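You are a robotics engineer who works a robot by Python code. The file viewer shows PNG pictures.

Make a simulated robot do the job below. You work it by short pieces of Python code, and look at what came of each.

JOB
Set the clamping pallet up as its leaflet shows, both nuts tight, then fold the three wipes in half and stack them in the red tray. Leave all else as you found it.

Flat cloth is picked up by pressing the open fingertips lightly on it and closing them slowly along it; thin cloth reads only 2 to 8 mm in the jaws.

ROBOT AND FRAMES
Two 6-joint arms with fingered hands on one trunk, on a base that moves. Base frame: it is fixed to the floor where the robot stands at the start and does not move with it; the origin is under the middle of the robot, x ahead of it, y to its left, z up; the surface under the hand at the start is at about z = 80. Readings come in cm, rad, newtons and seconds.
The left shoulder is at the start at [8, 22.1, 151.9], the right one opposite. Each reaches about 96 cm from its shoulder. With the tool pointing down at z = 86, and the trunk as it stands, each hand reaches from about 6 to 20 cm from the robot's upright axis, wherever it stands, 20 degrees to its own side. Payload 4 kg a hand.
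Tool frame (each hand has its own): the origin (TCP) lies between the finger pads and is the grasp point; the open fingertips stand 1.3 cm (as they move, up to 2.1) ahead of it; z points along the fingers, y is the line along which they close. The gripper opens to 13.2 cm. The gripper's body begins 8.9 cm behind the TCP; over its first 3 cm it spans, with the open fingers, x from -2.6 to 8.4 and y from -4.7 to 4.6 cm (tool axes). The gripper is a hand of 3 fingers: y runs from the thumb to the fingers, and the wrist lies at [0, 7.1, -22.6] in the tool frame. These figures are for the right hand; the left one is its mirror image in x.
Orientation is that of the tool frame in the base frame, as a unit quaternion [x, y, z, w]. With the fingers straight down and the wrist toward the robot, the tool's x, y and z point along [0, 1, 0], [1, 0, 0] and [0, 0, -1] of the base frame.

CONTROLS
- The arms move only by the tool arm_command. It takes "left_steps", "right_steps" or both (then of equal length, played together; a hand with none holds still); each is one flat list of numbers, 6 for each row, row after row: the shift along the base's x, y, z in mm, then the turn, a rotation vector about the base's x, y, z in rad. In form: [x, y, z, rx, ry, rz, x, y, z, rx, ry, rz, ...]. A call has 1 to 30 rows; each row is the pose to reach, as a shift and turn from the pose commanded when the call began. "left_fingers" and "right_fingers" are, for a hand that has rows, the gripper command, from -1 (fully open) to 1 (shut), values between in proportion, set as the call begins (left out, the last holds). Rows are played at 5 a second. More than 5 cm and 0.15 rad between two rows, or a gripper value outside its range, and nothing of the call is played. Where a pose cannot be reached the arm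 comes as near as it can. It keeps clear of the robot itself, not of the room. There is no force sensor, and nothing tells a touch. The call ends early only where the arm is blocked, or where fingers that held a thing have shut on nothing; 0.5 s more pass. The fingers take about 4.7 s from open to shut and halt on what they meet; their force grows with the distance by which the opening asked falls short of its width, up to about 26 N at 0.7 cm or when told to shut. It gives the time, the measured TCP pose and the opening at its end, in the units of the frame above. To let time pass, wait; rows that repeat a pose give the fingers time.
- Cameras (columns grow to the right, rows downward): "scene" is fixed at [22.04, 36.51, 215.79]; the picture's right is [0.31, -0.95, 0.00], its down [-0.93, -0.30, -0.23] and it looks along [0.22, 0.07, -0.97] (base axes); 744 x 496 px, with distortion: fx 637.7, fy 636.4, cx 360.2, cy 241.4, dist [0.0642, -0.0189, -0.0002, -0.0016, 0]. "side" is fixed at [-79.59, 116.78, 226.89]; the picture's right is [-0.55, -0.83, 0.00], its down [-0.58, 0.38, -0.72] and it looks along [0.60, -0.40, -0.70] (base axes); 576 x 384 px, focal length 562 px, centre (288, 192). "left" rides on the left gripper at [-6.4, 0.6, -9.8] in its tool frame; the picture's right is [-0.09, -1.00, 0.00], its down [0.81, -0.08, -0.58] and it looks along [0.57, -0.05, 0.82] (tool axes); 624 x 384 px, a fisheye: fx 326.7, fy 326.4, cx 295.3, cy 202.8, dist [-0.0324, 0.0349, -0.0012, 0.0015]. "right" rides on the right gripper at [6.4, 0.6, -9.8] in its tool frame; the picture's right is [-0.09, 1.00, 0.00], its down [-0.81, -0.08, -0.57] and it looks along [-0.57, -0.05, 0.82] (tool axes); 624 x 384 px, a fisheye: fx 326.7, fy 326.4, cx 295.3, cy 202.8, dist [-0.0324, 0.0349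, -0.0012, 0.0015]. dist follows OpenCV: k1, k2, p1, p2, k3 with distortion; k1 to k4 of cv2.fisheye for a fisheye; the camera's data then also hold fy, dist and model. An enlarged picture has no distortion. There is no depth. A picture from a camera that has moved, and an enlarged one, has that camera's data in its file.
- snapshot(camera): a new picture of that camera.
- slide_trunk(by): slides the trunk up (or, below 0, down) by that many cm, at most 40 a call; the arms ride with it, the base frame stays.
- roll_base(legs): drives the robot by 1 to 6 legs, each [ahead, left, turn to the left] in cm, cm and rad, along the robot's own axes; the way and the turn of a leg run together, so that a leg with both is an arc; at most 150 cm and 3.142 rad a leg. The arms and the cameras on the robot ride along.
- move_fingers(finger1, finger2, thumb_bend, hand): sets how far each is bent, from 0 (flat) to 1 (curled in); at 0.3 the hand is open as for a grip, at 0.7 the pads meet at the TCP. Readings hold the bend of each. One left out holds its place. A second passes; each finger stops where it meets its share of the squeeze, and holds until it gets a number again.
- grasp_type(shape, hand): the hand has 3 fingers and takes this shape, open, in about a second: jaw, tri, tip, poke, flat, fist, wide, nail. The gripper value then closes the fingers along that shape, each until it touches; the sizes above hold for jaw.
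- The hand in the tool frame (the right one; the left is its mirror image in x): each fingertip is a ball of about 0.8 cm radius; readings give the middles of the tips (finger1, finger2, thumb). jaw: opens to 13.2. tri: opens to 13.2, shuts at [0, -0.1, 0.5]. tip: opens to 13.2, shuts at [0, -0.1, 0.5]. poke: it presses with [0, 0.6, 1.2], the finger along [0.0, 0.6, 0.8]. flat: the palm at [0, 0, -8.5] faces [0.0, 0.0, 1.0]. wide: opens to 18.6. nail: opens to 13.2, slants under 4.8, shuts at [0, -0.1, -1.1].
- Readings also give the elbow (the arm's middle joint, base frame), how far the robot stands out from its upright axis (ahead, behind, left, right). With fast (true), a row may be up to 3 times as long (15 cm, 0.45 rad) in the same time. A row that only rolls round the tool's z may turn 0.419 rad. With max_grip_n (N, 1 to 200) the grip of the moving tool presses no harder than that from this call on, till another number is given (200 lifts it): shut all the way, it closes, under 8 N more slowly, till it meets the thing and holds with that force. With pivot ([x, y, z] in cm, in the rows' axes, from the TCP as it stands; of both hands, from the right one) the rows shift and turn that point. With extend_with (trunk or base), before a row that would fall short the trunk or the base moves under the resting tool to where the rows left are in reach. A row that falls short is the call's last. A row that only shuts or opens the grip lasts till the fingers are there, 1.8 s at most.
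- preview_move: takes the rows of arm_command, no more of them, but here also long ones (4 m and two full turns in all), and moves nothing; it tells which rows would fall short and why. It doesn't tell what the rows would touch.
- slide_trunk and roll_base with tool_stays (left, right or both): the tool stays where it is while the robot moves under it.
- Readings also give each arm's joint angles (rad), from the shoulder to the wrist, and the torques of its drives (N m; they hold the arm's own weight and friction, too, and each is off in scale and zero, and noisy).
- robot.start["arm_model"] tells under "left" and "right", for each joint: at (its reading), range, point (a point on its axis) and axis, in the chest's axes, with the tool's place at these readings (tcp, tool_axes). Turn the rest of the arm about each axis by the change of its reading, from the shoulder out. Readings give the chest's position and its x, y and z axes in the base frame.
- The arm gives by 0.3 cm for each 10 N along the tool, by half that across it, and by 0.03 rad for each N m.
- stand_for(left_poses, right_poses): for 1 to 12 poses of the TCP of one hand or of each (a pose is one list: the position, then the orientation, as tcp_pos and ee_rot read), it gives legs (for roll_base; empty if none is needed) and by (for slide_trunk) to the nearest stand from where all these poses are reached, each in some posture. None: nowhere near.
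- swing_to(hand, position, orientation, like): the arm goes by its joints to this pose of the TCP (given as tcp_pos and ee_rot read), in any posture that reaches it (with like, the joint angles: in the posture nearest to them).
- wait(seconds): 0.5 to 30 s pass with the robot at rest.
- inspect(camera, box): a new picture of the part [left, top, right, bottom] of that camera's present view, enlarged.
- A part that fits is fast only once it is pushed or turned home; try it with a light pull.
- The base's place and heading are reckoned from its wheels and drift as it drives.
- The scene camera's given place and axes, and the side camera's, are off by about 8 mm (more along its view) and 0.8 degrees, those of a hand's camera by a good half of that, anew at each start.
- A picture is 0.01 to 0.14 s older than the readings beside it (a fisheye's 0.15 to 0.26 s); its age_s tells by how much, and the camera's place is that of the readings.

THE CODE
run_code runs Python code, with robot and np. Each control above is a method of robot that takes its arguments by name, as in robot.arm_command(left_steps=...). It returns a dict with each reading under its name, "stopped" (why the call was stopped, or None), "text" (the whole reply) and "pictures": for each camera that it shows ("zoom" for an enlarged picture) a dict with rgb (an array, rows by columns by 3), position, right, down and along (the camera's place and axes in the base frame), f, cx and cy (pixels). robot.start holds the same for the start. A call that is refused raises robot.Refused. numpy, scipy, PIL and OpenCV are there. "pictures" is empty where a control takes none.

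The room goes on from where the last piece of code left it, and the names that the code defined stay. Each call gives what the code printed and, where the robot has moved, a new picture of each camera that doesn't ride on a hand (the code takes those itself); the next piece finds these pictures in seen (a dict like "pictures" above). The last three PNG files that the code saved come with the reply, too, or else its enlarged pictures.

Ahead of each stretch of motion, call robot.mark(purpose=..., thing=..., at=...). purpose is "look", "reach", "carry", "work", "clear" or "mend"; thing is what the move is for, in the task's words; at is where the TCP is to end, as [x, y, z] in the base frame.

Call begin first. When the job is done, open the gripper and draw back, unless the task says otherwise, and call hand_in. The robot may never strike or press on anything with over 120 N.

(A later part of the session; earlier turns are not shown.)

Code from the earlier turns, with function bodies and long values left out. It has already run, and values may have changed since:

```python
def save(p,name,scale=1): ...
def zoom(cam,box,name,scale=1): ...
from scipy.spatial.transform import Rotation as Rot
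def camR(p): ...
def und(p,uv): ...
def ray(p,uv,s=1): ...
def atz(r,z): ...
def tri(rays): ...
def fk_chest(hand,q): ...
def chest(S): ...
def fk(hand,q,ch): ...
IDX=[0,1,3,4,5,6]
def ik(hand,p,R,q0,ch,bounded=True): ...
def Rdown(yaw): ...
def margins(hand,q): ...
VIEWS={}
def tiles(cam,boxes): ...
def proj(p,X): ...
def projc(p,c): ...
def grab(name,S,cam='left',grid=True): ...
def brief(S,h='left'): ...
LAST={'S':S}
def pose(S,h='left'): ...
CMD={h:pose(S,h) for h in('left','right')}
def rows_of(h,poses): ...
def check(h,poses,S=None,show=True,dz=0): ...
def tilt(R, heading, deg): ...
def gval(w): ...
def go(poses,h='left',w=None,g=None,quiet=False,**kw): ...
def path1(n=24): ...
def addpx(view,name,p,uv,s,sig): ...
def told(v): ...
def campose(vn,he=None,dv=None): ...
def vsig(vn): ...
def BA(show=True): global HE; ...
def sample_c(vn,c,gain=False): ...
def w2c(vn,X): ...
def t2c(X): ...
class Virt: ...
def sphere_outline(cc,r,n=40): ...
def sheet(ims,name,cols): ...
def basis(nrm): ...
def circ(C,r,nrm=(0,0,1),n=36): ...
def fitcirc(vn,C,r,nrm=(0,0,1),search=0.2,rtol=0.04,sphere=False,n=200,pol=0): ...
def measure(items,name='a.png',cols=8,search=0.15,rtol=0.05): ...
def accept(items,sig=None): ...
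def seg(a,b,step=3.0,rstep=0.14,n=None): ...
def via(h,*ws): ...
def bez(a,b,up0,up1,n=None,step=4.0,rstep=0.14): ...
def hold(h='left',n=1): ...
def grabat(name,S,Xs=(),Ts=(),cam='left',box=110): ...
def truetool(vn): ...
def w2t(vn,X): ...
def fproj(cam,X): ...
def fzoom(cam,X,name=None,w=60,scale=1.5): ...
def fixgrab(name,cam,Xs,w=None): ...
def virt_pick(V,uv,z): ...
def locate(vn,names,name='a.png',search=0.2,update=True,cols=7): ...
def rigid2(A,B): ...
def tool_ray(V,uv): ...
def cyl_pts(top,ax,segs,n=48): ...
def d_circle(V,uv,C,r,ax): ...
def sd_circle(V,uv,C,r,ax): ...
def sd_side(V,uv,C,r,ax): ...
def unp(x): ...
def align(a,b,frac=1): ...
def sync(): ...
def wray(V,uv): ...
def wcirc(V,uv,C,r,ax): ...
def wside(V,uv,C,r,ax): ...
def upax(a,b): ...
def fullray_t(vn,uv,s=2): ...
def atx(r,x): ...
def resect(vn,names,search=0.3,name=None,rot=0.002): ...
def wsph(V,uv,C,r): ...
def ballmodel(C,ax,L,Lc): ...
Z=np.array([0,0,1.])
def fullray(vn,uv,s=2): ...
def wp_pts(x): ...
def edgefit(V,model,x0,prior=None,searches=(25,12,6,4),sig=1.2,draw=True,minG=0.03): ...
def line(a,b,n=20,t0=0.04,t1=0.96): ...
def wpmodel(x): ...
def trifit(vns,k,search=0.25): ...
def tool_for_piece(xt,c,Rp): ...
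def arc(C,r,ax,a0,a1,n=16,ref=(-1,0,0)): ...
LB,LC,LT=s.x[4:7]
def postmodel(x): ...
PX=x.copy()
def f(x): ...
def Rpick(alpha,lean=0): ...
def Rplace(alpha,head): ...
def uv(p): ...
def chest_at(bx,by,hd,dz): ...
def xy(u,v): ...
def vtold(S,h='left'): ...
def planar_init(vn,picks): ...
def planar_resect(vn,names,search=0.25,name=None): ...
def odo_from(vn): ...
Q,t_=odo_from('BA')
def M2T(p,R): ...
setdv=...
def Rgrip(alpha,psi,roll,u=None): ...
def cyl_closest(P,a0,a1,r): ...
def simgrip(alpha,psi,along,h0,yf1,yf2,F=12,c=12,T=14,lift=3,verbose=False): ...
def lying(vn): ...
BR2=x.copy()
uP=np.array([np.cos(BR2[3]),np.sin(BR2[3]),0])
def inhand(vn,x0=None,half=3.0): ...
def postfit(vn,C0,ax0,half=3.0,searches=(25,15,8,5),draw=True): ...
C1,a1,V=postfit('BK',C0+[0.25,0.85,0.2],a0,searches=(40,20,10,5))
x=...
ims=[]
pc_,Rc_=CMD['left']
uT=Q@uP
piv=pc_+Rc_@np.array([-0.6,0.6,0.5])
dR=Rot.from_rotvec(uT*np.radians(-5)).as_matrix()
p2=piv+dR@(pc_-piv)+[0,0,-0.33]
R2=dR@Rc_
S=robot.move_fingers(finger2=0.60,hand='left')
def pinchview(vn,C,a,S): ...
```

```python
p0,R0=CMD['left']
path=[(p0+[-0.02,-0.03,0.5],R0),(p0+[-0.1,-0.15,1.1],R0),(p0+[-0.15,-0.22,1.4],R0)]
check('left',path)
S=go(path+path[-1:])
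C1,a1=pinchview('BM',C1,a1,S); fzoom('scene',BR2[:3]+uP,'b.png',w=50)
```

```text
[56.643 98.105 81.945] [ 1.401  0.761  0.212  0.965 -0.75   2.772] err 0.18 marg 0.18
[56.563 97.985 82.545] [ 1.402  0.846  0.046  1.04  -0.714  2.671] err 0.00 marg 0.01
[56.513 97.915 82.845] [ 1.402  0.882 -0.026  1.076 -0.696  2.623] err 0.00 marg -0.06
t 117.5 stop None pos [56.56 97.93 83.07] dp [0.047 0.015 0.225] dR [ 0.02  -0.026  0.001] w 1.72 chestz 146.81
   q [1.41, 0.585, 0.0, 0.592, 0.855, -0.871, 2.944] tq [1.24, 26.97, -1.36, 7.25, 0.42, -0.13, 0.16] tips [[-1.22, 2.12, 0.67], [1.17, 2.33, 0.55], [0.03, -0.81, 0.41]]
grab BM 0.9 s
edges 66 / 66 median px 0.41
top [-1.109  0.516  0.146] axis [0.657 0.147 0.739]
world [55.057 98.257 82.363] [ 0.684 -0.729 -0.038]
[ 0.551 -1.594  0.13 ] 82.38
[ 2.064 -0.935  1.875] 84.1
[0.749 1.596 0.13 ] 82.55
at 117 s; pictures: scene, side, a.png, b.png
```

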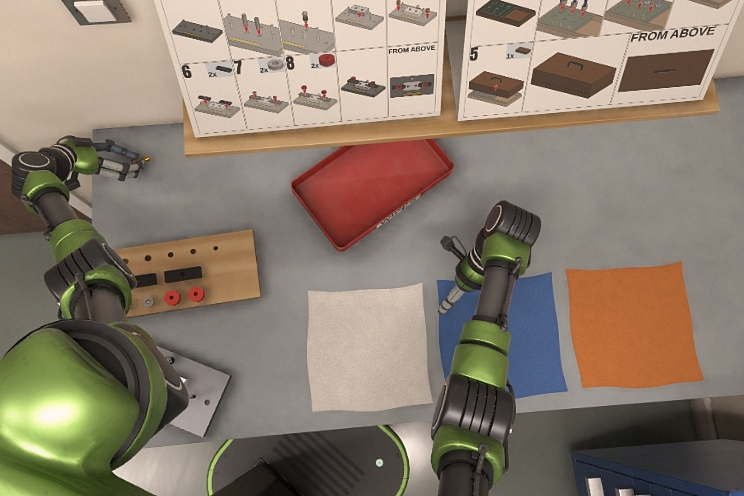

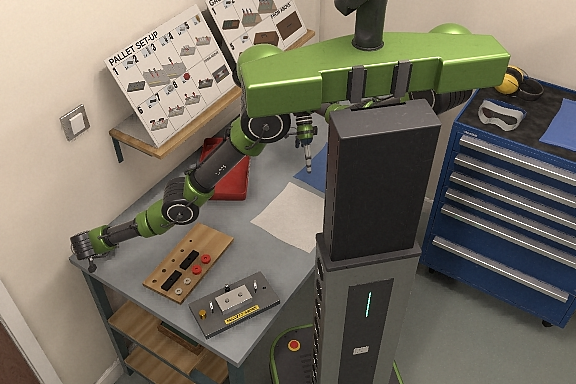

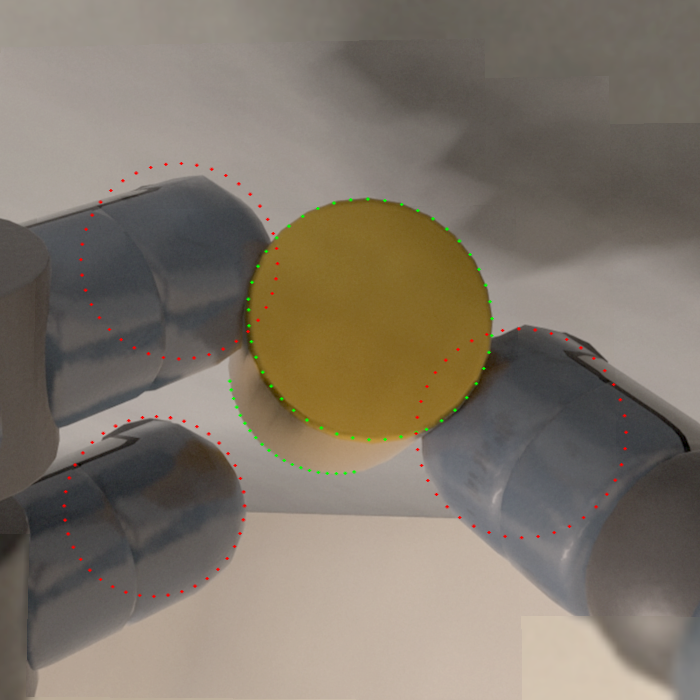

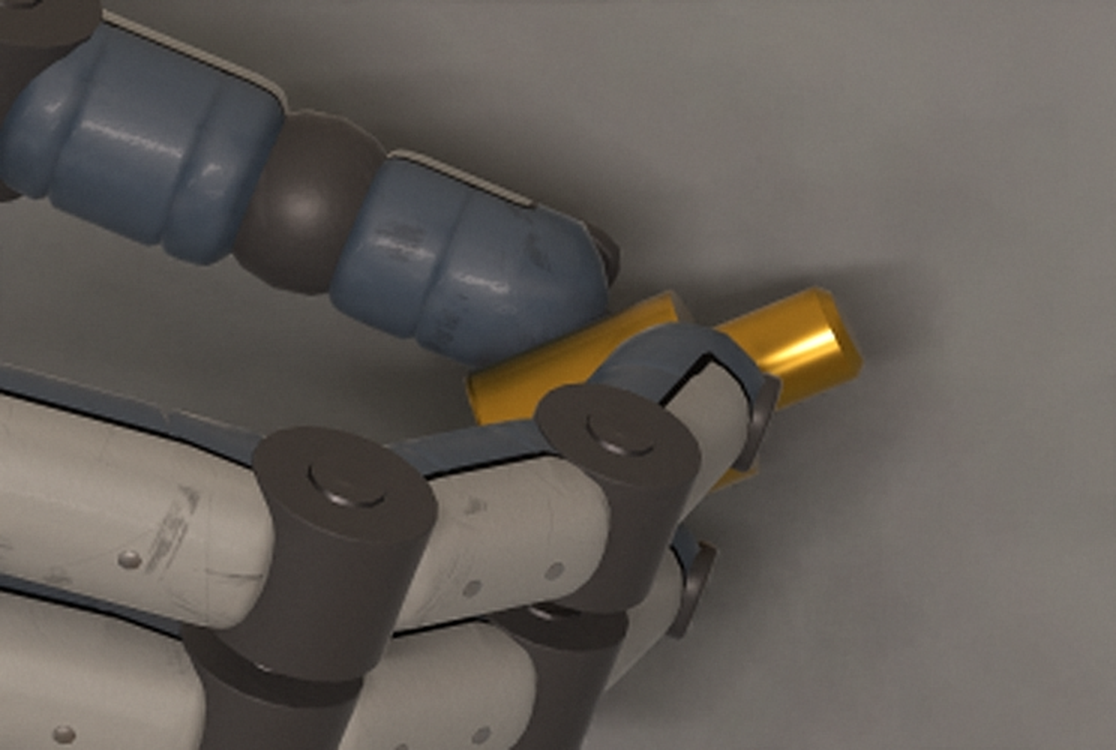

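```python
def Rput(a,head):
    """tool orientation with in-hand axis a pointing straight down and tool z heading 'head'"""
    a=np.array(a)/np.linalg.norm(a); ht=np.array([0,0,1.])-a*a[2]; ht/=np.linalg.norm(ht); h=np.array([np.cos(np.radians(head)),np.sin(np.radians(head)),0])
    return np.c_[-Z,h,np.cross(-Z,h)]@np.c_[a,ht,np.cross(a,ht)].T
hR=np.array([12.216,64.52,82.05]); print(chest_at(-1.87,42.26,np.degrees(-.398),-5)[0],S['chest position'])
seeds=[np.array(s,float) for s in ([.7,.3,0,1.2,-.5,-1.9,-.8],[.7,.3,0,1.2,.8,-1.5,2.5],[.7,.3,0,1.2,.6,-1.8,.8],[.7,.3,0,1.2,-.6,-1.8,-2.5],[.7,.3,0,1.2,.3,-1.8,2.0])]
res=[]
for (bx,by) in ((-19,21.4),(-25,21.4),(-19,12),(-25,12),(-19,2),(-15,2),(-30,30)):
  for dz in (-5,-15,-25):
    c=chest_at(bx,by,0,dz); line_=''
    for head in (40,55,70,85,100,115,130):
        R=Rput(a1,head); best=(-9,None)
        for hh in (3.0,):
            p=hR+[0,0,hh]-R@C1
            for s in seeds:
                q,e=ik('left',p,R,s,c,False); q=(q+np.pi)%(2*np.pi)-np.pi
                m=margins('left',q).min()
                if e<0.05 and q[5]<0 and m>best[0]: best=(m,q)
        line_+=' | %d %.2f'%(head,best[0])+('' if best[1] is None else ' (%.1f %.1f %.1f)'%tuple(best[1][4:]))
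    print(bx,by,dz,line_)
```

```text
[ -1.621  42.285 146.86 ] [-1.12, 42.65, 146.81]
-19 21.4 -5  | 40 0.62 (1.1 -1.2 0.6) | 55 0.55 (1.2 -0.7 0.9) | 70 0.56 (0.5 -0.2 1.8) | 85 0.13 (-1.0 -0.4 -2.9) | 100 0.40 (-1.1 -0.8 -2.6) | 115 0.53 (-1.1 -1.1 -2.5) | 130 0.63 (-1.1 -1.3 -2.4)
-19 21.4 -15  | 40 0.39 (1.1 -1.3 0.9) | 55 0.36 (0.9 -0.8 1.2) | 70 0.36 (0.2 -0.5 2.0) | 85 -0.03 (-0.6 -0.6 3.0) | 100 0.10 (-0.9 -0.9 -2.9) | 115 0.26 (-1.0 -1.2 -2.7) | 130 0.36 (-1.0 -1.4 -2.6)
-19 21.4 -25  | 40 0.10 (1.0 -1.5 1.1) | 55 0.07 (0.8 -1.0 1.5) | 70 0.07 (0.1 -0.8 2.1) | 85 0.11 (-0.5 -0.9 2.8) | 100 -0.12 (-0.8 -1.2 3.1) | 115 -0.00 (-0.9 -1.4 -3.0) | 130 0.10 (-1.0 -1.6 -2.9)
-25 21.4 -5  | 40 0.69 (1.1 -0.9 0.8) | 55 0.66 (1.0 -0.5 1.2) | 70 0.52 (-0.2 -0.3 2.5) | 85 0.12 (-0.9 -0.5 -2.9) | 100 0.37 (-1.1 -0.8 -2.6) | 115 0.52 (-1.1 -1.1 -2.5) | 130 0.64 (-1.1 -1.3 -2.4)
-25 21.4 -15  | 40 0.44 (1.0 -1.1 1.1) | 55 0.42 (0.7 -0.7 1.5) | 70 0.44 (-0.1 -0.5 2.4) | 85 -0.06 (-0.7 -0.7 3.1) | 100 0.08 (-0.9 -1.0 -2.9) | 115 0.24 (-1.0 -1.2 -2.8) | 130 0.37 (-1.1 -1.5 -2.6)
-25 21.4 -25  | 40 0.16 (0.9 -1.3 1.4) | 55 0.14 (0.5 -0.9 1.8) | 70 0.16 (-0.1 -0.8 2.4) | 85 0.16 (-0.5 -1.0 2.8) | 100 -0.10 (-0.8 -1.2 3.1) | 115 -0.01 (-0.9 -1.4 -3.0) | 130 0.12 (-1.0 -1.6 -2.9)
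-19 12 -5  | 40 0.55 (1.1 -1.3 0.6) | 55 0.70 (1.1 -1.0 0.8) | 70 0.72 (1.0 -0.6 1.1) | 85 0.74 (0.1 -0.3 2.2) | 100 -0.01 (-0.8 -0.5 -3.0) | 115 0.31 (-1.0 -0.8 -2.7) | 130 0.48 (-1.1 -1.0 -2.5)
-19 12 -15  | 40 0.53 (1.1 -1.5 0.9) | 55 0.48 (1.0 -1.1 1.1) | 70 0.45 (0.7 -0.7 1.5) | 85 0.47 (0.1 -0.6 2.2) | 100 0.06 (-0.6 -0.7 2.9) | 115 0.01 (-0.8 -1.0 -3.0) | 130 0.20 (-1.0 -1.2 -2.8)
-19 12 -25  | 40 0.28 (1.1 -1.6 1.2) | 55 0.21 (0.9 -1.3 1.4) | 70 0.18 (0.6 -1.0 1.7) | 85 0.19 (0.0 -0.9 2.3) | 100 0.25 (-0.4 -1.0 2.7) | 115 -0.04 (-0.7 -1.2 3.0) | 130 -0.05 (-0.9 -1.4 -3.0)
-25 12 -5  | 40 0.77 (1.1 -1.2 0.8) | 55 0.83 (1.1 -0.8 1.0) | 70 0.82 (0.7 -0.4 1.5) | 85 0.33 (-0.3 -0.3 2.7) | 100 0.09 (-0.9 -0.6 -2.9) | 115 0.36 (-1.1 -0.9 -2.6) | 130 0.53 (-1.1 -1.1 -2.5)
-25 12 -15  | 40 0.58 (1.0 -1.3 1.0) | 55 0.53 (0.9 -1.0 1.3) | 70 0.53 (0.5 -0.7 1.8) | 85 0.49 (-0.2 -0.6 2.5) | 100 -0.05 (-0.6 -0.8 3.0) | 115 0.06 (-0.9 -1.0 -2.9) | 130 0.24 (-1.0 -1.2 -2.8)
-25 12 -25  | 40 0.32 (1.0 -1.5 1.3) | 55 0.27 (0.7 -1.2 1.5) | 70 0.26 (0.3 -0.9 1.9) | 85 0.30 (-0.1 -0.9 2.4) | 100 0.16 (-0.5 -1.0 2.8) | 115 -0.10 (-0.8 -1.2 3.1) | 130 -0.00 (-0.9 -1.4 -3.0)
-19 2 -5  | 40 0.48 (1.1 -1.4 0.6) | 55 0.58 (1.1 -1.1 0.8) | 70 0.72 (1.0 -0.8 1.0) | 85 0.88 (0.7 -0.4 1.5) | 100 0.36 (-0.3 -0.4 2.6) | 115 0.05 (-0.9 -0.6 -2.9) | 130 0.35 (-1.1 -0.8 -2.7)
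-19 2 -15  | 40 0.45 (1.1 -1.6 0.9) | 55 0.58 (1.0 -1.3 1.1) | 70 0.62 (0.8 -0.9 1.3) | 85 0.62 (0.4 -0.7 1.8) | 100 0.51 (-0.2 -0.6 2.5) | 115 -0.01 (-0.6 -0.8 3.0) | 130 0.04 (-0.9 -1.0 -3.0)
-19 2 -25  | 40 0.31 (1.1 -1.7 1.2) | 55 0.42 (0.9 -1.4 1.3) | 70 0.37 (0.7 -1.2 1.6) | 85 0.36 (0.3 -1.0 2.0) | 100 0.40 (-0.1 -0.9 2.4) | 115 0.19 (-0.5 -1.0 2.8) | 130 -0.08 (-0.8 -1.2 3.1)
-15 2 -5  | 40 0.37 (1.1 -1.5 0.6) | 55 0.45 (1.1 -1.2 0.7) | 70 0.58 (1.1 -0.9 0.9) | 85 0.76 (0.8 -0.5 1.3) | 100 0.67 (-0.0 -0.3 2.3) | 115 -0.06 (-0.8 -0.5 -3.1) | 130 0.29 (-1.0 -0.8 -2.7)
-15 2 -15  | 40 0.35 (1.1 -1.7 0.8) | 55 0.45 (1.0 -1.4 1.0) | 70 0.58 (0.9 -1.0 1.2) | 85 0.57 (0.6 -0.7 1.6) | 100 0.60 (-0.0 -0.6 2.3) | 115 0.09 (-0.5 -0.7 2.9) | 130 -0.02 (-0.8 -1.0 -3.0)
-15 2 -25  | 40 0.22 (1.1 -1.8 1.1) | 55 0.40 (1.0 -1.5 1.3) | 70 0.34 (0.8 -1.2 1.5) | 85 0.31 (0.4 -1.0 1.8) | 100 0.34 (-0.0 -0.9 2.3) | 115 0.27 (-0.4 -1.0 2.7) | 130 -0.03 (-0.7 -1.2 3.0)
-30 30 -5  | 40 0.67 (0.9 -0.5 1.2) | 55 0.46 (-0.2 -0.3 2.5) | 70 0.12 (-0.9 -0.5 -2.9) | 85 0.37 (-1.1 -0.9 -2.6) | 100 0.52 (-1.1 -1.1 -2.5) | 115 0.64 (-1.1 -1.3 -2.4) | 130 0.51 (-1.1 -1.5 -2.2)
-30 30 -15  | 40 0.42 (0.6 -0.7 1.6) | 55 0.44 (-0.1 -0.5 2.4) | 70 -0.07 (-0.7 -0.7 3.1) | 85 0.08 (-0.9 -1.0 -2.9) | 100 0.25 (-1.0 -1.3 -2.8) | 115 0.37 (-1.1 -1.5 -2.6) | 130 0.36 (-1.1 -1.6 -2.5)
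-30 30 -25  | 40 0.14 (0.5 -0.9 1.8) | 55 0.17 (-0.1 -0.9 2.4) | 70 0.15 (-0.5 -1.0 2.8) | 85 -0.11 (-0.8 -1.2 3.1) | 100 -0.01 (-0.9 -1.4 -3.0) | 115 0.12 (-1.0 -1.6 -2.9) | 130 0.23 (-1.1 -1.8 -2.8)
at 117 s; pictures: none, as the robot has not moved
```

```python
STAND=(-19.,19.,0.)
cF=chest_at(*STAND,-5); cN=chest_at(-1.88,42.26,np.degrees(-.398),-5)
HEAD=60; Rf=Rput(a1,HEAD); pf=hR+[0,-1.5,7.0]-Rf@C1
Rn=cN[1]@cF[1].T@Rf; pn=cN[0]+cN[1]@cF[1].T@(pf-cF[0]); print(pn,uv(pn))
pS,RS=pose(S,'left'); start=(CMD['left'][0],CMD['left'][1])
full=bez(start,(pn,Rn),[-4,-6,0.8],[2,8,0],step=3.2,rstep=0.13); print(len(full))
q=np.array(S['left_joint angles'])
for p,R in full:
    q,e=ik('left',p,R,q,chest(S),True)
    tip=p+R@(C1+3.6*a1); cam=p+R@np.array([-6.4,.6,-9.8])
    print(p,'uv',np.round(uv(p),1),'tipz %.1f camz %.1f'%(tip[2],cam[2]),q[IDX],'%.2f'%e)
print(robot.preview_move(left_steps=rows_of('left',full))['text'])
```

```text
[43.759 69.655 88.504] [67.5 47.  88.5]
21
[56.13  97.329 82.931] uv [89.7 67.7 82.9] tipz 82.0 camz 86.0 [ 1.396  0.572  0.618  0.821 -0.881  2.929] 0.00
[55.669 96.595 83.059] uv [89.  67.2 83.1] tipz 82.0 camz 86.5 [ 1.388  0.5    0.756  0.796 -0.911  2.909] 0.00
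[55.131 95.703 83.234] uv [88.1 66.6 83.2] tipz 82.0 camz 87.2 [ 1.379  0.431  0.886  0.778 -0.935  2.872] 0.00
[54.52  94.65  83.461] uv [87.2 65.8 83.5] tipz 82.0 camz 87.9 [ 1.367  0.362  1.01   0.766 -0.955  2.821] 0.00
[53.841 93.437 83.741] uv [86.1 65.  83.7] tipz 82.1 camz 88.7 [ 1.354  0.292  1.131  0.758 -0.971  2.759] 0.00
[53.103 92.073 84.072] uv [84.9 64.  84.1] tipz 82.2 camz 89.7 [ 1.339  0.22   1.248  0.755 -0.982  2.687] 0.00
[52.317 90.569 84.447] uv [83.5 62.9 84.4] tipz 82.3 camz 90.7 [ 1.321  0.148  1.36   0.755 -0.988  2.605] 0.00
[51.495 88.946 84.859] uv [82.2 61.8 84.9] tipz 82.5 camz 91.7 [ 1.301  0.074  1.467  0.758 -0.989  2.514] 0.00
[50.653 87.228 85.297] uv [80.7 60.5 85.3] tipz 82.8 camz 92.8 [ 1.278 -0.001  1.567  0.765 -0.985  2.416] 0.00
[49.806 85.443 85.748] uv [79.2 59.2 85.7] tipz 83.0 camz 93.9 [ 1.253 -0.076  1.658  0.774 -0.974  2.311] 0.00
[48.971 83.622 86.199] uv [77.7 57.8 86.2] tipz 83.3 camz 95.0 [ 1.224 -0.15   1.74   0.787 -0.958  2.2  ] 0.00
[48.163 81.798 86.634] uv [76.3 56.5 86.6] tipz 83.6 camz 96.0 [ 1.192 -0.223  1.812  0.801 -0.935  2.084] 0.00
[47.397 80.003 87.041] uv [74.9 55.1 87. ] tipz 83.9 camz 96.9 [ 1.157 -0.293  1.872  0.818 -0.906  1.965] 0.00
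[46.686 78.269 87.409] uv [73.6 53.8 87.4] tipz 84.2 camz 97.7 [ 1.118 -0.36   1.921  0.837 -0.873  1.843] 0.00
[46.042 76.624 87.728] uv [72.3 52.5 87.7] tipz 84.5 camz 98.3 [ 1.076 -0.421  1.959  0.857 -0.835  1.723] 0.00
[45.47  75.092 87.992] uv [71.2 51.4 88. ] tipz 84.7 camz 98.9 [ 1.031 -0.475  1.987  0.878 -0.794  1.606] 0.00
[44.977 73.694 88.197] uv [70.2 50.3 88.2] tipz 85.0 camz 99.3 [ 0.984 -0.523  2.005  0.899 -0.752  1.494] 0.00
[44.563 72.444 88.346] uv [69.3 49.3 88.3] tipz 85.1 camz 99.6 [ 0.936 -0.563  2.016  0.919 -0.709  1.389] 0.00
[44.226 71.352 88.441] uv [68.6 48.4 88.4] tipz 85.3 camz 99.8 [ 0.889 -0.595  2.02   0.937 -0.668  1.295] 0.00
[43.96  70.422 88.49 ] uv [68.  47.6 88.5] tipz 85.4 camz 99.8 [ 0.845 -0.621  2.02   0.954 -0.631  1.211] 0.00
[43.759 69.655 88.504] uv [67.5 47.  88.5] tipz 85.4 camz 99.9 [ 0.805 -0.64   2.016  0.968 -0.598  1.138] 0.00
left hand would fall short: row 17, 18, 19, 20, 21 (row 17: the arm would meet the robot's body; short by 1.0 cm and 0.07 rad; no clear posture reaches the last pose from here; it does with the base 10.0 cm ahead and 0.0 to the left; it does with the tool turned by [-0.122, -0.157, -0.175] rad about the base axes; with extend_with the robot looks for a place from which the rows are in reach)
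left fingertips at the last pose, as now bent (base frame): [[43.3, 72.2, 88.7], [41.9, 70.8, 87.3], [44.6, 69.3, 88.6]]
at 117 s; pictures: scene, side
```

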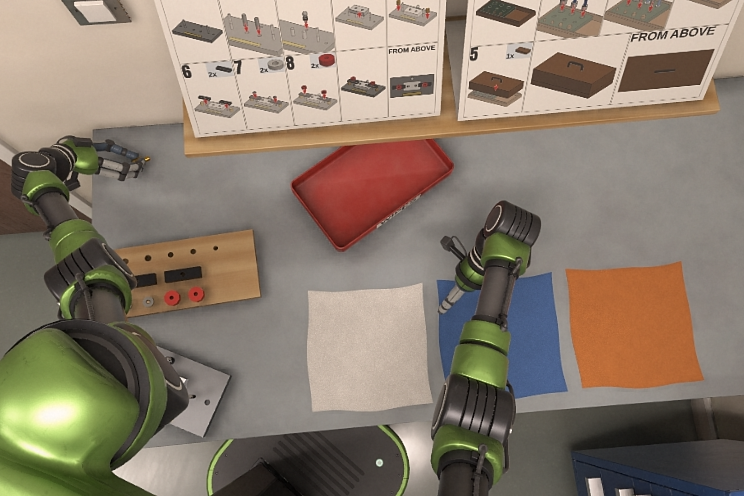

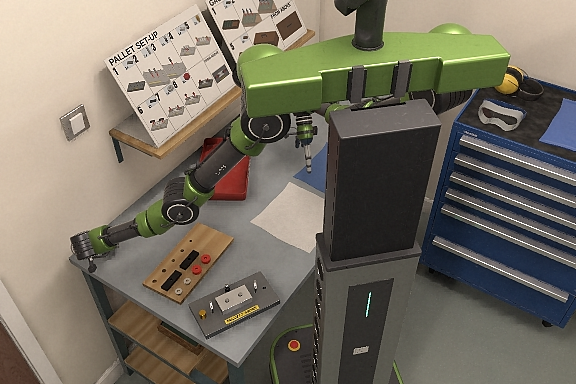

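```python
def prev_equiv(stand,dz,p,R,h='left',mid=None,now=(-1.88,42.26,np.degrees(-.398),-5)):
    cF=chest_at(*stand,dz); cN=chest_at(*now); Rn=cN[1]@cF[1].T@R; pn=cN[0]+cN[1]@cF[1].T@(p-cF[0])
    path=seg(CMD[h],(pn,Rn),n=12)
    t=robot.preview_move(**{h+'_steps':rows_of(h,path)})['text']
    q=np.array(LAST['S'][h+'_joint angles'])
    for pp,RR in path: q,e=ik(h,pp,RR,q,chest(LAST['S']),True)
    return t.split('\n')[0][:110],q[IDX],fk(h,q,cF)[2][3]
for st,dz in (((-19,21.4,0),6),((-19,21.4,0),2),((-19,15,0),2),((-19,15,0),-5),((-25,15,0),-5),((-25,10,0),-5),((-19,21.4,15),-5),((-19,21.4,-15),-5)):
    for head in (45,60):
        R=Rput(a1,head); print(st,dz,head,*prev_equiv(st,dz,hR+[0,-1.5,7]-R@C1,R))
```

```text
(-19, 21.4, 0) 6 45 every row is in reach [ 1.033 -0.52   1.608  1.299 -0.912  0.475] [-19.074  30.202 123.437]
(-19, 21.4, 0) 6 60 left hand would fall short: row 10, 11, 12 (row 10: the arm would meet the robot's body; short by 0.4 cm and 0 [ 0.666 -0.549  1.621  1.492 -0.364  0.608] [-24.076  33.257 123.904]
(-19, 21.4, 0) 2 45 left hand would fall short: row 12 (row 12: the arm would meet the robot's body; short by 1.3 cm and 0.087 rad [ 1.033 -0.575  1.768  1.224 -0.944  0.601] [-20.033  28.601 120.328]
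(-19, 21.4, 0) 2 60 left hand would fall short: row 10, 11, 12 (row 10: the arm would meet the robot's body; short by 1.2 cm and 0 [ 0.666 -0.606  1.781  1.233 -0.386  0.886] [-25.563  32.092 120.877]
(-19, 15, 0) 2 45 every row is in reach [ 1.205 -0.436  1.696  1.164 -1.119  0.603] [-15.661  25.385 118.284]
(-19, 15, 0) 2 60 left hand would fall short: row 12 (row 12: the arm would meet the robot's body; short by 0.8 cm and 0.07 rad; [ 0.973 -0.494  1.729  1.198 -0.675  0.8  ] [-19.347  25.04  119.051]
(-19, 15, 0) -5 45 every row is in reach [ 1.205 -0.496  1.946  1.089 -1.201  0.791] [-16.414  23.425 112.085]
(-19, 15, 0) -5 60 left hand would fall short: row 12 (row 12: the arm would meet the robot's body; short by 2.0 cm and 0.157 rad [ 0.972 -0.558  1.979  1.006 -0.759  1.053] [-20.597  23.213 113.051]
(-25, 15, 0) -5 45 every row is in reach [ 0.945 -0.421  1.901  1.038 -0.988  0.96 ] [-24.177  27.354 111.097]
(-25, 15, 0) -5 60 left hand would fall short: row 12 (row 12: the arm would meet the robot's body; short by 2.6 cm and 0.192 rad [ 0.728 -0.454  1.922  0.805 -0.595  1.35 ] [-26.964  28.283 111.508]
(-25, 10, 0) -5 45 every row is in reach [ 1.057 -0.311  1.822  1.046 -1.101  0.927] [-21.084  25.145 110.011]
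(-25, 10, 0) -5 60 every row is in reach [ 0.882 -0.359  1.859  0.891 -0.732  1.224] [-23.347  24.531 110.435]
(-19, 21.4, 15) -5 45 left hand would fall short: row 9, 10, 11, 12 (row 9: the arm would meet the robot's body; short by 0.3 cm and [ 0.399 -0.566  1.983  0.988 -0.716  1.088] [-30.542  34.239 113.185]
(-19, 21.4, 15) -5 60 left hand would fall short: row 9, 10, 11, 12 (row 9: the arm would meet the robot's body; short by 2.4 cm and [ 0.108 -0.56   1.98   0.3   -0.359  1.962] [-32.752  38.58  113.074]
(-19, 21.4, -15) -5 45 every row is in reach [ 1.746 -0.62   2.008  1.096 -1.419  0.603] [ -7.405  21.992 114.15 ]
(-19, 21.4, -15) -5 60 every row is in reach [ 1.477 -0.708  2.042  1.13  -0.927  0.798] [-13.279  20.467 115.907]
at 117 s; pictures: scene, side
```

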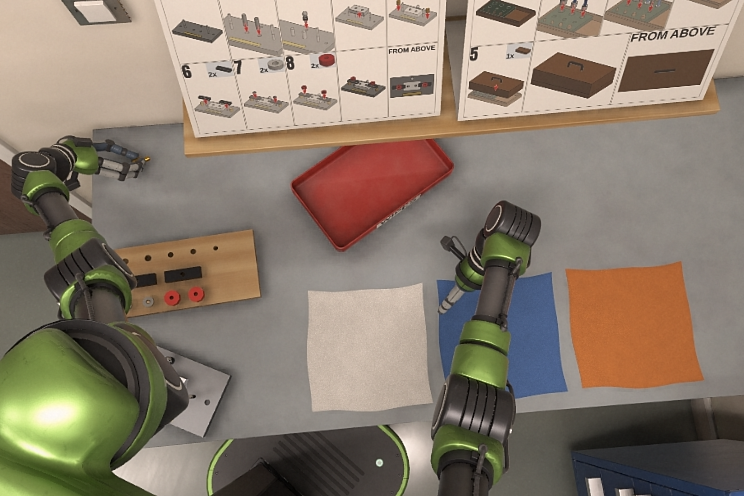

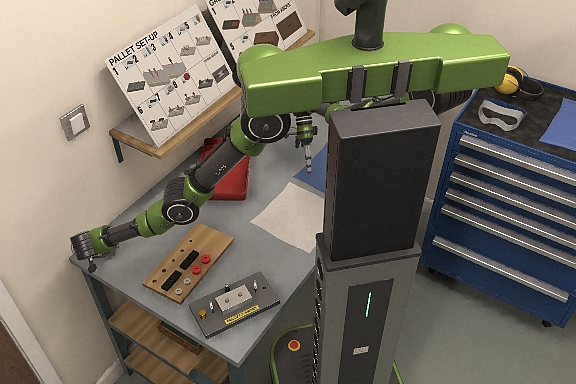

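```python
HD0=np.degrees(-.398)
for st in ((-26,25.2,HD0),(-25,24,HD0),(-27,24,HD0)):
    for head in (50,58,66):
        R=Rput(a1,head); print(st,head,*prev_equiv(st,-5,hR+[0,-1.5,7]-R@C1,R)); print('      low',*prev_equiv(st,-5,hR+[0,0,2.5]-R@C1,R))
    c=chest_at(*st,-5)
    for nm,p,yaw in (('st1',(30.83,87.38,83),207),('st1up',(30.83,87.38,90),207),('st2',(35.13,78.93,83),207),('sL',(13.37,82.26,90),176.3),('sR',(12.4,67.5,90),176.3),('sRlow',(12.4,67.5,85),176.3)):
        q,e=ik('left',np.array(p),Rdown(yaw),[1.2,.4,0,1,0,-1.9,2.2],c,False); print('   ',nm,q[IDX],'%.2f'%e,'%.2f'%margins('left',q).min())
```

```text
(-26, 25.2, np.float64(-22.803720246206765)) 50 every row is in reach [ 1.44  -0.659  2.025  1.11  -0.943  0.831] [-20.375  25.189 114.908]
      low every row is in reach [ 1.494 -0.583  1.853  1.175 -0.95   0.698] [-18.296  26.892 113.483]
(-26, 25.2, np.float64(-22.803720246206765)) 58 every row is in reach [ 1.246 -0.682  2.033  1.04  -0.648  1.031] [-23.999  26.913 115.367]
      low every row is in reach [ 1.322 -0.608  1.863  1.173 -0.671  0.837] [-21.341  27.821 113.927]
(-26, 25.2, np.float64(-22.803720246206765)) 66 left hand would fall short: row 11, 12 (row 11: the arm would meet the robot's body; short by 0.6 cm and 0.035 [ 1.031 -0.683  2.033  0.718 -0.374  1.483] [-27.012  30.182 115.372]
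      low every row is in reach [ 1.126 -0.614  1.866  1.034 -0.381  1.117] [-24.125  30.128 114.029]
    st1 [ 1.272  0.509  0.863  0.378 -0.752  2.543] 0.00 0.46
    st1up [ 1.271  0.46   1.15   0.309 -0.976  2.648] 0.00 0.35
    st2 [ 1.101  0.397  1.043  0.215 -0.767  2.805] 0.00 0.20
    sL [ 1.575  0.147  1.598  0.655 -1.501  1.934] 0.00 0.29
    sR [ 1.416 -0.216  1.987  0.611 -1.429  2.076] 0.00 0.45
    sRlow [ 1.417 -0.218  1.844  0.628 -1.311  1.99 ] 0.00 0.45
(-25, 24, np.float64(-22.803720246206765)) 50 every row is in reach [ 1.55  -0.643  2.018  1.114 -1.044  0.785] [-17.207  23.462 114.593]
      low every row is in reach [ 1.592 -0.567  1.845  1.165 -1.04   0.664] [-15.536  25.511 113.197]
(-25, 24, np.float64(-22.803720246206765)) 58 every row is in reach [ 1.373 -0.673  2.03   1.079 -0.758  0.945] [-20.765  24.34  115.187]
      low every row is in reach [ 1.435 -0.597  1.859  1.179 -0.772  0.783] [-18.437  25.78  113.733]
(-25, 24, np.float64(-22.803720246206765)) 66 every row is in reach [ 1.163 -0.682  2.033  0.89  -0.468  1.265] [-24.243  26.898 115.367]
      low every row is in reach [ 1.247 -0.61   1.864  1.111 -0.484  0.991] [-21.456  27.443 113.963]
    st1 [ 1.3    0.522  0.842  0.403 -0.755  2.501] 0.00 0.50
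    st1up [ 1.3    0.47   1.134  0.329 -0.98   2.614] 0.00 0.39
    st2 [ 1.132  0.398  1.041  0.241 -0.774  2.763] 0.00 0.24
    sL [ 1.607  0.167  1.573  0.662 -1.515  1.906] 0.00 0.26
    sR [ 1.465 -0.201  1.975  0.625 -1.458  2.038] 0.00 0.40
    sRlow [ 1.465 -0.204  1.832  0.64  -1.341  1.951] 0.00 0.40
(-27, 24, np.float64(-22.803720246206765)) 50 every row is in reach [ 1.422 -0.619  2.008  1.092 -0.937  0.868] [-21.02   25.289 114.133]
      low every row is in reach [ 1.472 -0.546  1.835  1.162 -0.938  0.731] [-19.043  26.981 112.853]
(-27, 24, np.float64(-22.803720246206765)) 58 every row is in reach [ 1.249 -0.642  2.017  1.014 -0.663  1.064] [-24.104  26.65  114.555]
      low every row is in reach [ 1.317 -0.57   1.847  1.148 -0.674  0.872] [-21.657  27.689 113.257]
(-27, 24, np.float64(-22.803720246206765)) 66 left hand would fall short: row 12 (row 12: the arm would meet the robot's body; short by 1.8 cm and 0.14 rad; [ 1.058 -0.643  2.018  0.723 -0.41   1.472] [-26.671  29.3   114.58 ]
      low every row is in reach [ 1.141 -0.576  1.85   1.004 -0.405  1.144] [-24.012  29.56  113.358]
    st1 [ 1.272  0.58   0.743  0.399 -0.707  2.515] 0.00 0.49
    st1up [ 1.272  0.513  1.065  0.316 -0.946  2.636] 0.00 0.37
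    st2 [ 1.106  0.452  0.956  0.227 -0.738  2.788] 0.00 0.21
    sL [ 1.565  0.187  1.546  0.654 -1.485  1.935] 0.00 0.30
    sR [ 1.409 -0.174  1.95   0.608 -1.429  2.084] 0.00 0.46
    sRlow [ 1.409 -0.177  1.807  0.625 -1.31   1.998] 0.00 0.46
at 117 s; pictures: scene, side
```

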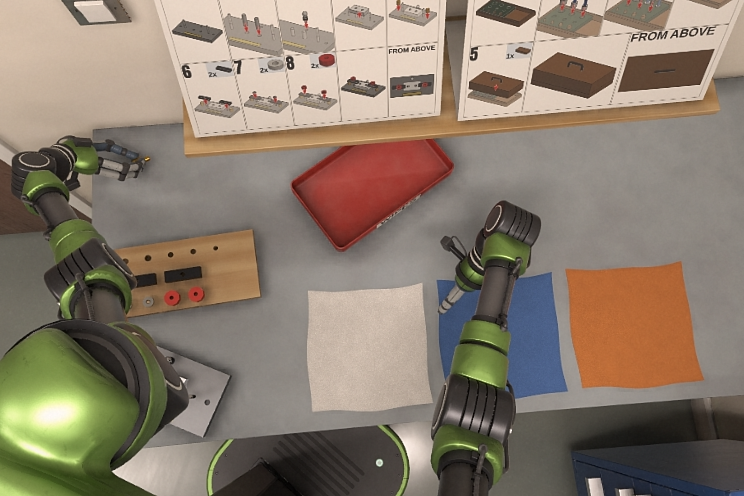

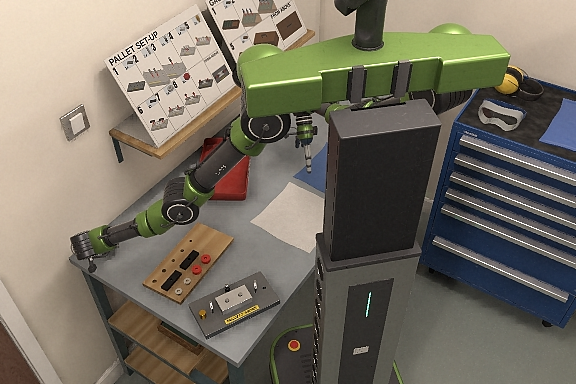

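```python
STAND=(-25.6,23.8,HD0); cF=chest_at(*STAND,-5); cN=chest_at(-1.88,42.26,HD0,-5)
HEAD=54; Rf=Rput(a1,HEAD); pf=hR+[0,-1.5,9.3]-Rf@C1
Rn=Rf; pn=pf+cN[0]-cF[0]; print(pn,uv(pn))
full=bez(CMD['left'],(pn,Rn),[-7,-7,1.0],[5,5,-2.5],step=3.2,rstep=0.14); print(len(full))
q=np.array(S['left_joint angles'])
for p,R in full:
    q,e=ik('left',p,R,q,chest(S),True)
    tip=p+R@(C1+3.6*a1); cam=p+R@np.array([-6.4,.6,-9.8])
    print(p,'uv',np.round(uv(p),1),'tipz %.1f camz %.1f'%(tip[2],cam[2]),q[IDX],'%.2f'%e)
t=robot.preview_move(left_steps=rows_of('left',full))['text']; print(t)
if t.startswith('every'):
    robot.mark(purpose='carry',thing='brass post',at=[float(a) for a in pn])
    S=go(full[:6]); C1,a1=pinchview('BN',C1,a1,S)
```

```text
[36.06  80.383 90.805] [64.6 59.9 90.8]
18
[55.732 97.146 82.969] uv [89.3 67.6 83. ] tipz 82.0 camz 86.2 [ 1.397  0.542  0.677  0.793 -0.896  2.956] 0.00
[54.799 96.255 83.15 ] uv [88.  67.2 83.2] tipz 82.0 camz 86.9 [ 1.39   0.452  0.85   0.75  -0.934  2.946] 0.00
[53.728 95.265 83.396] uv [86.7 66.7 83.4] tipz 82.0 camz 87.8 [ 1.382  0.368  1.005  0.717 -0.961  2.911] 0.00
[52.536 94.198 83.713] uv [85.2 66.2 83.7] tipz 82.1 camz 88.8 [ 1.374  0.287  1.148  0.691 -0.982  2.856] 0.00
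[51.242 93.075 84.103] uv [83.5 65.7 84.1] tipz 82.2 camz 89.9 [ 1.365  0.207  1.284  0.672 -0.996  2.784] 0.00
[49.87  91.917 84.561] uv [81.8 65.1 84.6] tipz 82.4 camz 91.1 [ 1.355  0.126  1.411  0.659 -1.003  2.698] 0.00
[48.444 90.741 85.082] uv [80.  64.6 85.1] tipz 82.7 camz 92.4 [ 1.346  0.046  1.529  0.653 -1.003  2.598] 0.00
[46.99  89.563 85.654] uv [78.2 64.1 85.7] tipz 83.0 camz 93.8 [ 1.338 -0.035  1.637  0.654 -0.997  2.485] 0.00
[45.536 88.399 86.262] uv [76.5 63.6 86.3] tipz 83.5 camz 95.1 [ 1.331 -0.115  1.735  0.663 -0.984  2.36 ] 0.00
[44.109 87.261 86.89 ] uv [74.7 63.1 86.9] tipz 83.9 camz 96.4 [ 1.326 -0.195  1.821  0.68  -0.967  2.223] 0.00
[42.733 86.162 87.521] uv [73.  62.6 87.5] tipz 84.4 camz 97.5 [ 1.323 -0.274  1.895  0.707 -0.945  2.074] 0.00
[41.434 85.112 88.136] uv [71.4 62.2 88.1] tipz 85.0 camz 98.6 [ 1.324 -0.349  1.956  0.743 -0.923  1.915] 0.00
[40.229 84.121 88.721] uv [69.9 61.7 88.7] tipz 85.5 camz 99.6 [ 1.33  -0.42   2.004  0.789 -0.902  1.748] 0.00
[39.137 83.2   89.261] uv [68.5 61.3 89.3] tipz 86.0 camz 100.4 [ 1.341 -0.485  2.04   0.842 -0.886  1.575] 0.00
[38.168 82.356 89.745] uv [67.3 60.9 89.7] tipz 86.5 camz 101.0 [ 1.357 -0.543  2.066  0.899 -0.878  1.403] 0.00
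[37.33  81.599 90.166] uv [66.2 60.5 90.2] tipz 87.0 camz 101.5 [ 1.379 -0.593  2.083  0.957 -0.88   1.236] 0.00
[36.627 80.938 90.52 ] uv [65.3 60.2 90.5] tipz 87.4 camz 101.9 [ 1.405 -0.634  2.092  1.009 -0.89   1.082] 0.00
[36.06  80.383 90.805] uv [64.6 59.9 90.8] tipz 87.7 camz 102.2 [ 1.434 -0.666  2.097  1.053 -0.907  0.948] 0.00
every row is in reach
left fingertips at the last pose, as now bent (base frame): [[34.9, 82.6, 91.0], [34.0, 80.9, 89.6], [36.9, 80.3, 90.9]]
t 119.2 stop None pos [49.87 91.95 84.94] dp [-0.     0.033  0.379] dR [ 0.01  -0.032 -0.011] w 1.72 chestz 146.81
   q [1.374, 0.11, 0.0, 1.435, 0.705, -1.007, 2.656] tq [1.5, 17.85, -1.34, 7.98, 0.41, 0.11, 0.04] tips [[-1.22, 2.12, 0.67], [1.17, 2.33, 0.55], [0.03, -0.81, 0.41]]
grab BN 0.6 s
edges 66 / 66 median px 0.61
top [-1.101  0.516  0.166] axis [0.66  0.152 0.736]
world [48.504 92.904 84.285] [ 0.394 -0.813 -0.428]
[ 0.537 -1.593  0.134] 83.67
[ 2.057 -0.929  1.871] 84.7
[0.724 1.598 0.134] 84.59
at 119 s; pictures: scene, side, a.png
```

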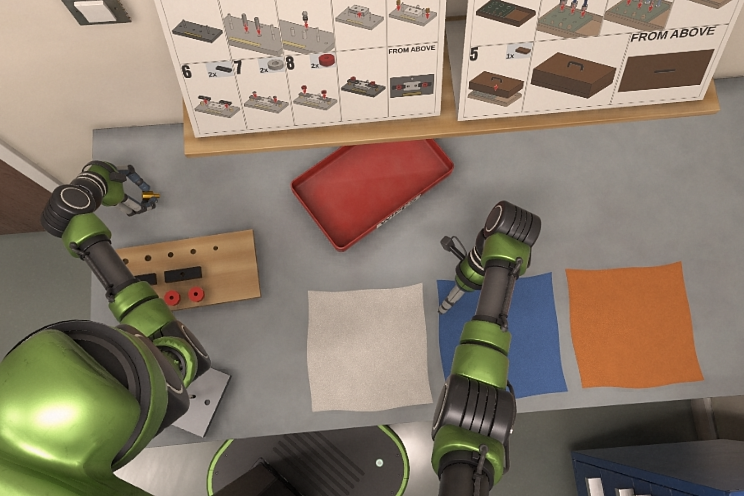

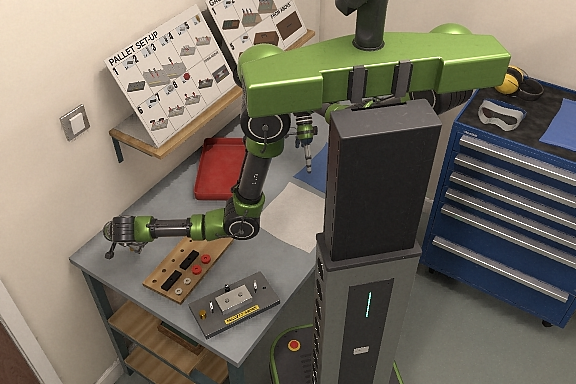

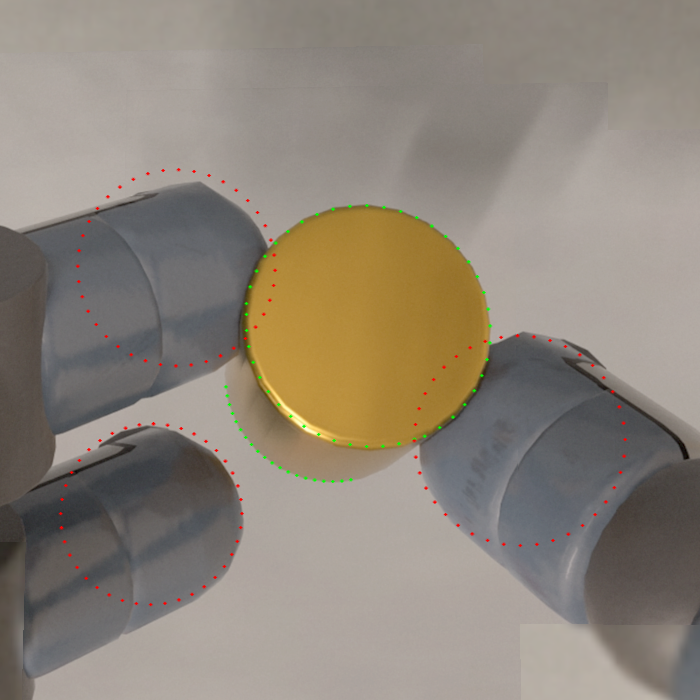

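```python
CMD['left']=told(VIEWS['BN'])
S=go(full[6:])
d=np.array(STAND[:2])-np.array(S['robot x, y, heading'][:2]); hd=S['robot x, y, heading'][2]
leg=[float(d[0]*np.cos(hd)+d[1]*np.sin(hd)),float(-d[0]*np.sin(hd)+d[1]*np.cos(hd)),0.]; print(leg)
ok=S['stopped'] is None and S['left_width']>1.4
if ok:
    robot.mark(purpose='carry',thing='brass post',at=[float(a) for a in pf])
    S=robot.roll_base(legs=[leg]); LAST['S']=S; brief(S); print(S['robot x, y, heading'])
grab('BO',S); CMD['left']=told(VIEWS['BO']); CMD['right']=pose(S,'right'); setdv('BO')
C1,a1,V=postfit('BO',C1,a1); print(C1,a1); sheet([V.im],'a.png',1); save(VIEWS['BO']['full'],'b.png',2)
```

```text
t 122.3 stop None pos [36.14 80.46 90.87] dp [0.08  0.077 0.065] dR [ 0.     0.001 -0.005] w 1.72 chestz 146.81
   q [1.459, -0.665, 0.0, 2.1, 1.058, -0.935, 0.935] tq [1.19, -2.75, -1.43, 8.35, 0.33, 0.09, -0.1] tips [[-1.22, 2.12, 0.67], [1.17, 2.33, 0.55], [0.03, -0.81, 0.41]]
[-14.711354404003494, -26.210418760481623, 0.0]
t 124.9 stopped None left [12.41, 61.76, 90.9] [-0.509, 0.781, 0.126, 0.339] w 1.72 q [1.454, -0.665, 0.0, 2.098, 1.059, -0.929, 0.935] tq [0.53, -2.69, -1.25, 8.14, 0.3, 0.22, -0.11] tips [[-1.22, 2.12, 0.67], [1.17, 2.33, 0.55], [0.03, -0.81, 0.41]] chest [-25.18, 23.88, 146.81]
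[-25.01, 23.94, -0.399]
grab BO 12.8 s
edges 66 / 66 median px 0.49
[-1.076  0.52   0.259] [0.689 0.153 0.708]
at 125 s; pictures: scene, side, a.png, b.png
```

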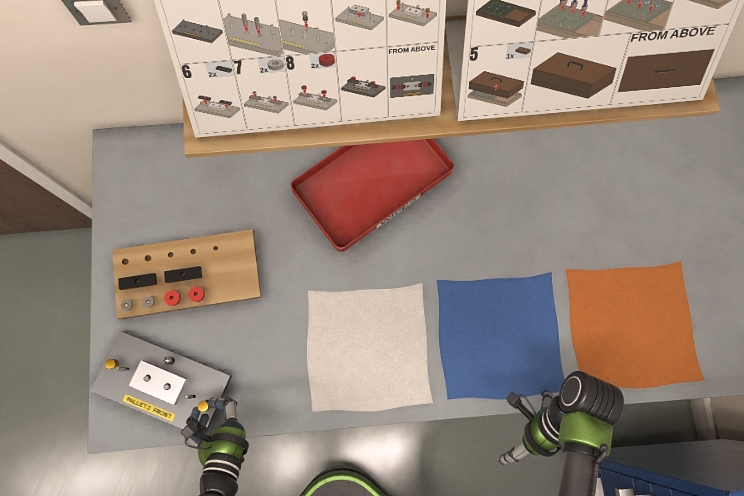

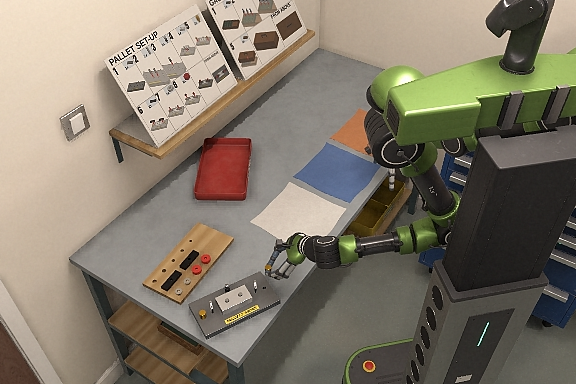

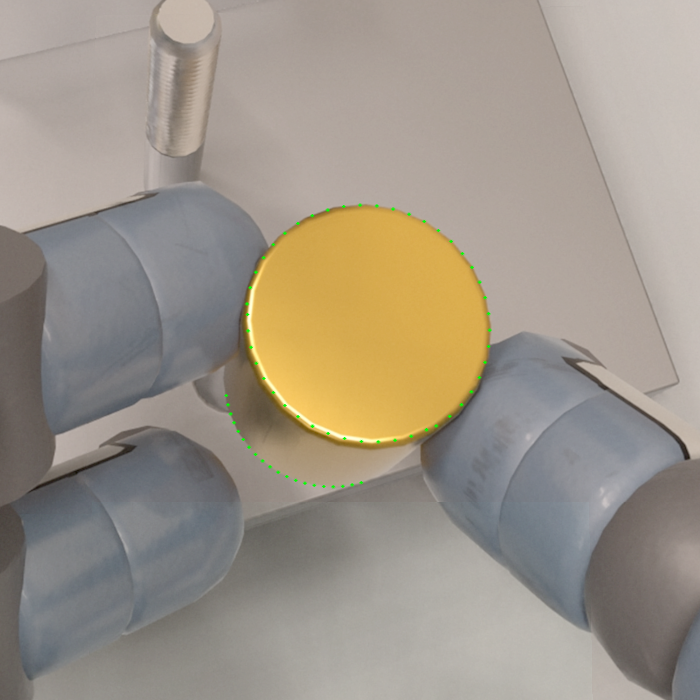

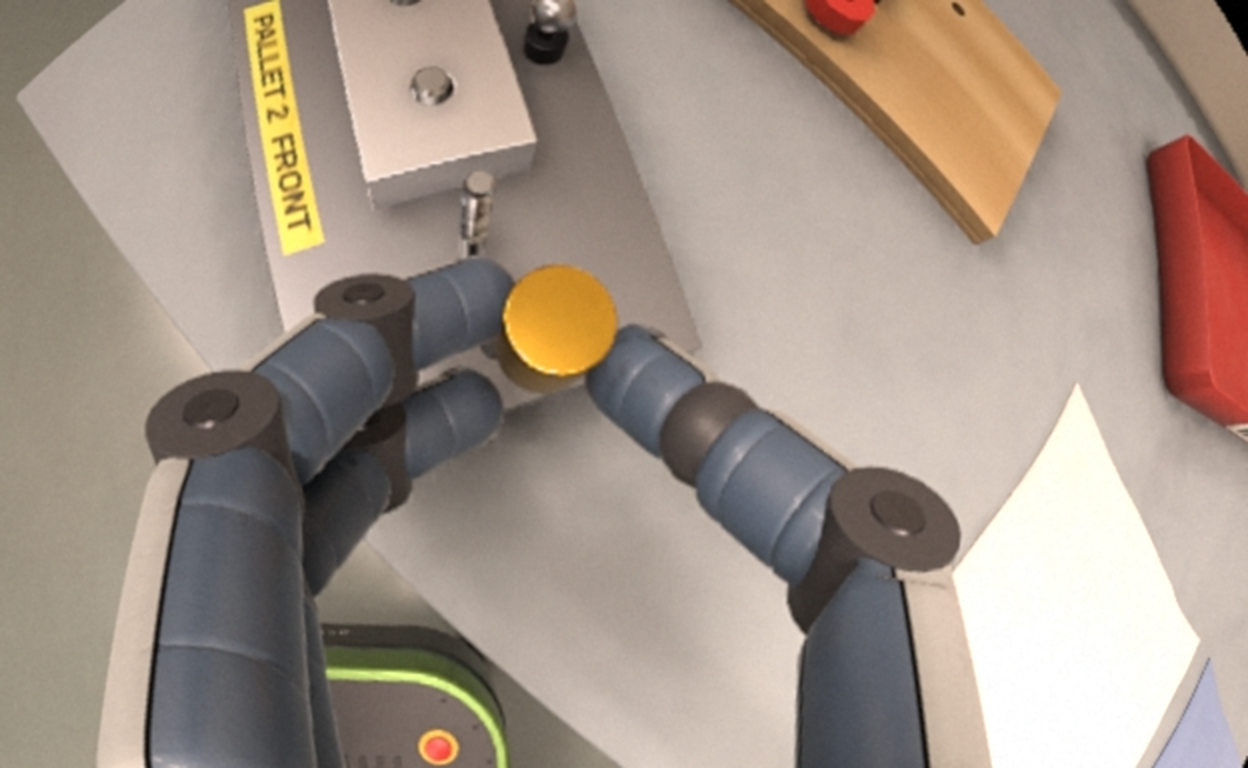

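```python
planar_init('BO',{'sR':(478,183),'dtR':(431,81),'bh5':(958,8),'ballP':(552,8)})
planar_resect('BO',['sR','dtR','bh5','ballP'],name='a.png')
Q,t_=odo_from('BO'); print(Q,t_)
p,R=truetool('BO'); top=p+R@C1; ax=R@a1; print(top,ax)
fixgrab('sc22','scene',[top,hR]); fixgrab('sd22','side',[top,hR])
def wpost(vn):
    def m(x):
        C=x[:3]; u=np.array([x[3],x[4],-1.]); u/=np.linalg.norm(u); cp=campose(vn)[0]; d=cp-C; d=d-u*(d@u); D=np.linalg.norm(d); e0=d/D; e1=np.cross(u,e0)
        def ring(c,r,a0,a1,n): a=np.radians(np.linspace(a0,a1,n)); return c+r*(np.outer(np.cos(a),e0)+np.outer(np.sin(a),e1))
        out=[ring(C+.02*u,.975,0,350,36),ring(C+(LB-.02)*u,.985,-80,80,16),ring(C+LC*u,.485,-85,85,10),ring(C+3.6*u,.36,-60,60,6)]
        return [w2c(vn,a) for a in out]
    return m
ims=[]
for vn in ('sc22','sd22'):
    V=Virt(vn,w2c(vn,top+1.5*ax)[0],3.5); V.gamma(0.7); V.dots(np.vstack(wpost(vn)(np.r_[top,-ax[0]/ax[2],-ax[1]/ax[2]]))); ims.append(V.im)
sheet(ims,'b.png',2)
```

```text
init [-0.106  0.263  0.009] 0.1285489342843178
BO dv [-0.129  0.236  0.017] [-0.355 -2.051  9.661] res [0.013 0.002 0.009 0.019] [0.299, 0.449, 0.488, 0.792]
[[ 1.    0.01  0.  ]
 [-0.01  1.    0.  ]
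 [ 0.    0.    1.  ]] [-0.469 -0.115  0.   ]
[12.119 63.069 91.337] [-0.024 -0.036 -0.999]
at 125 s; pictures: a.png, b.png
```

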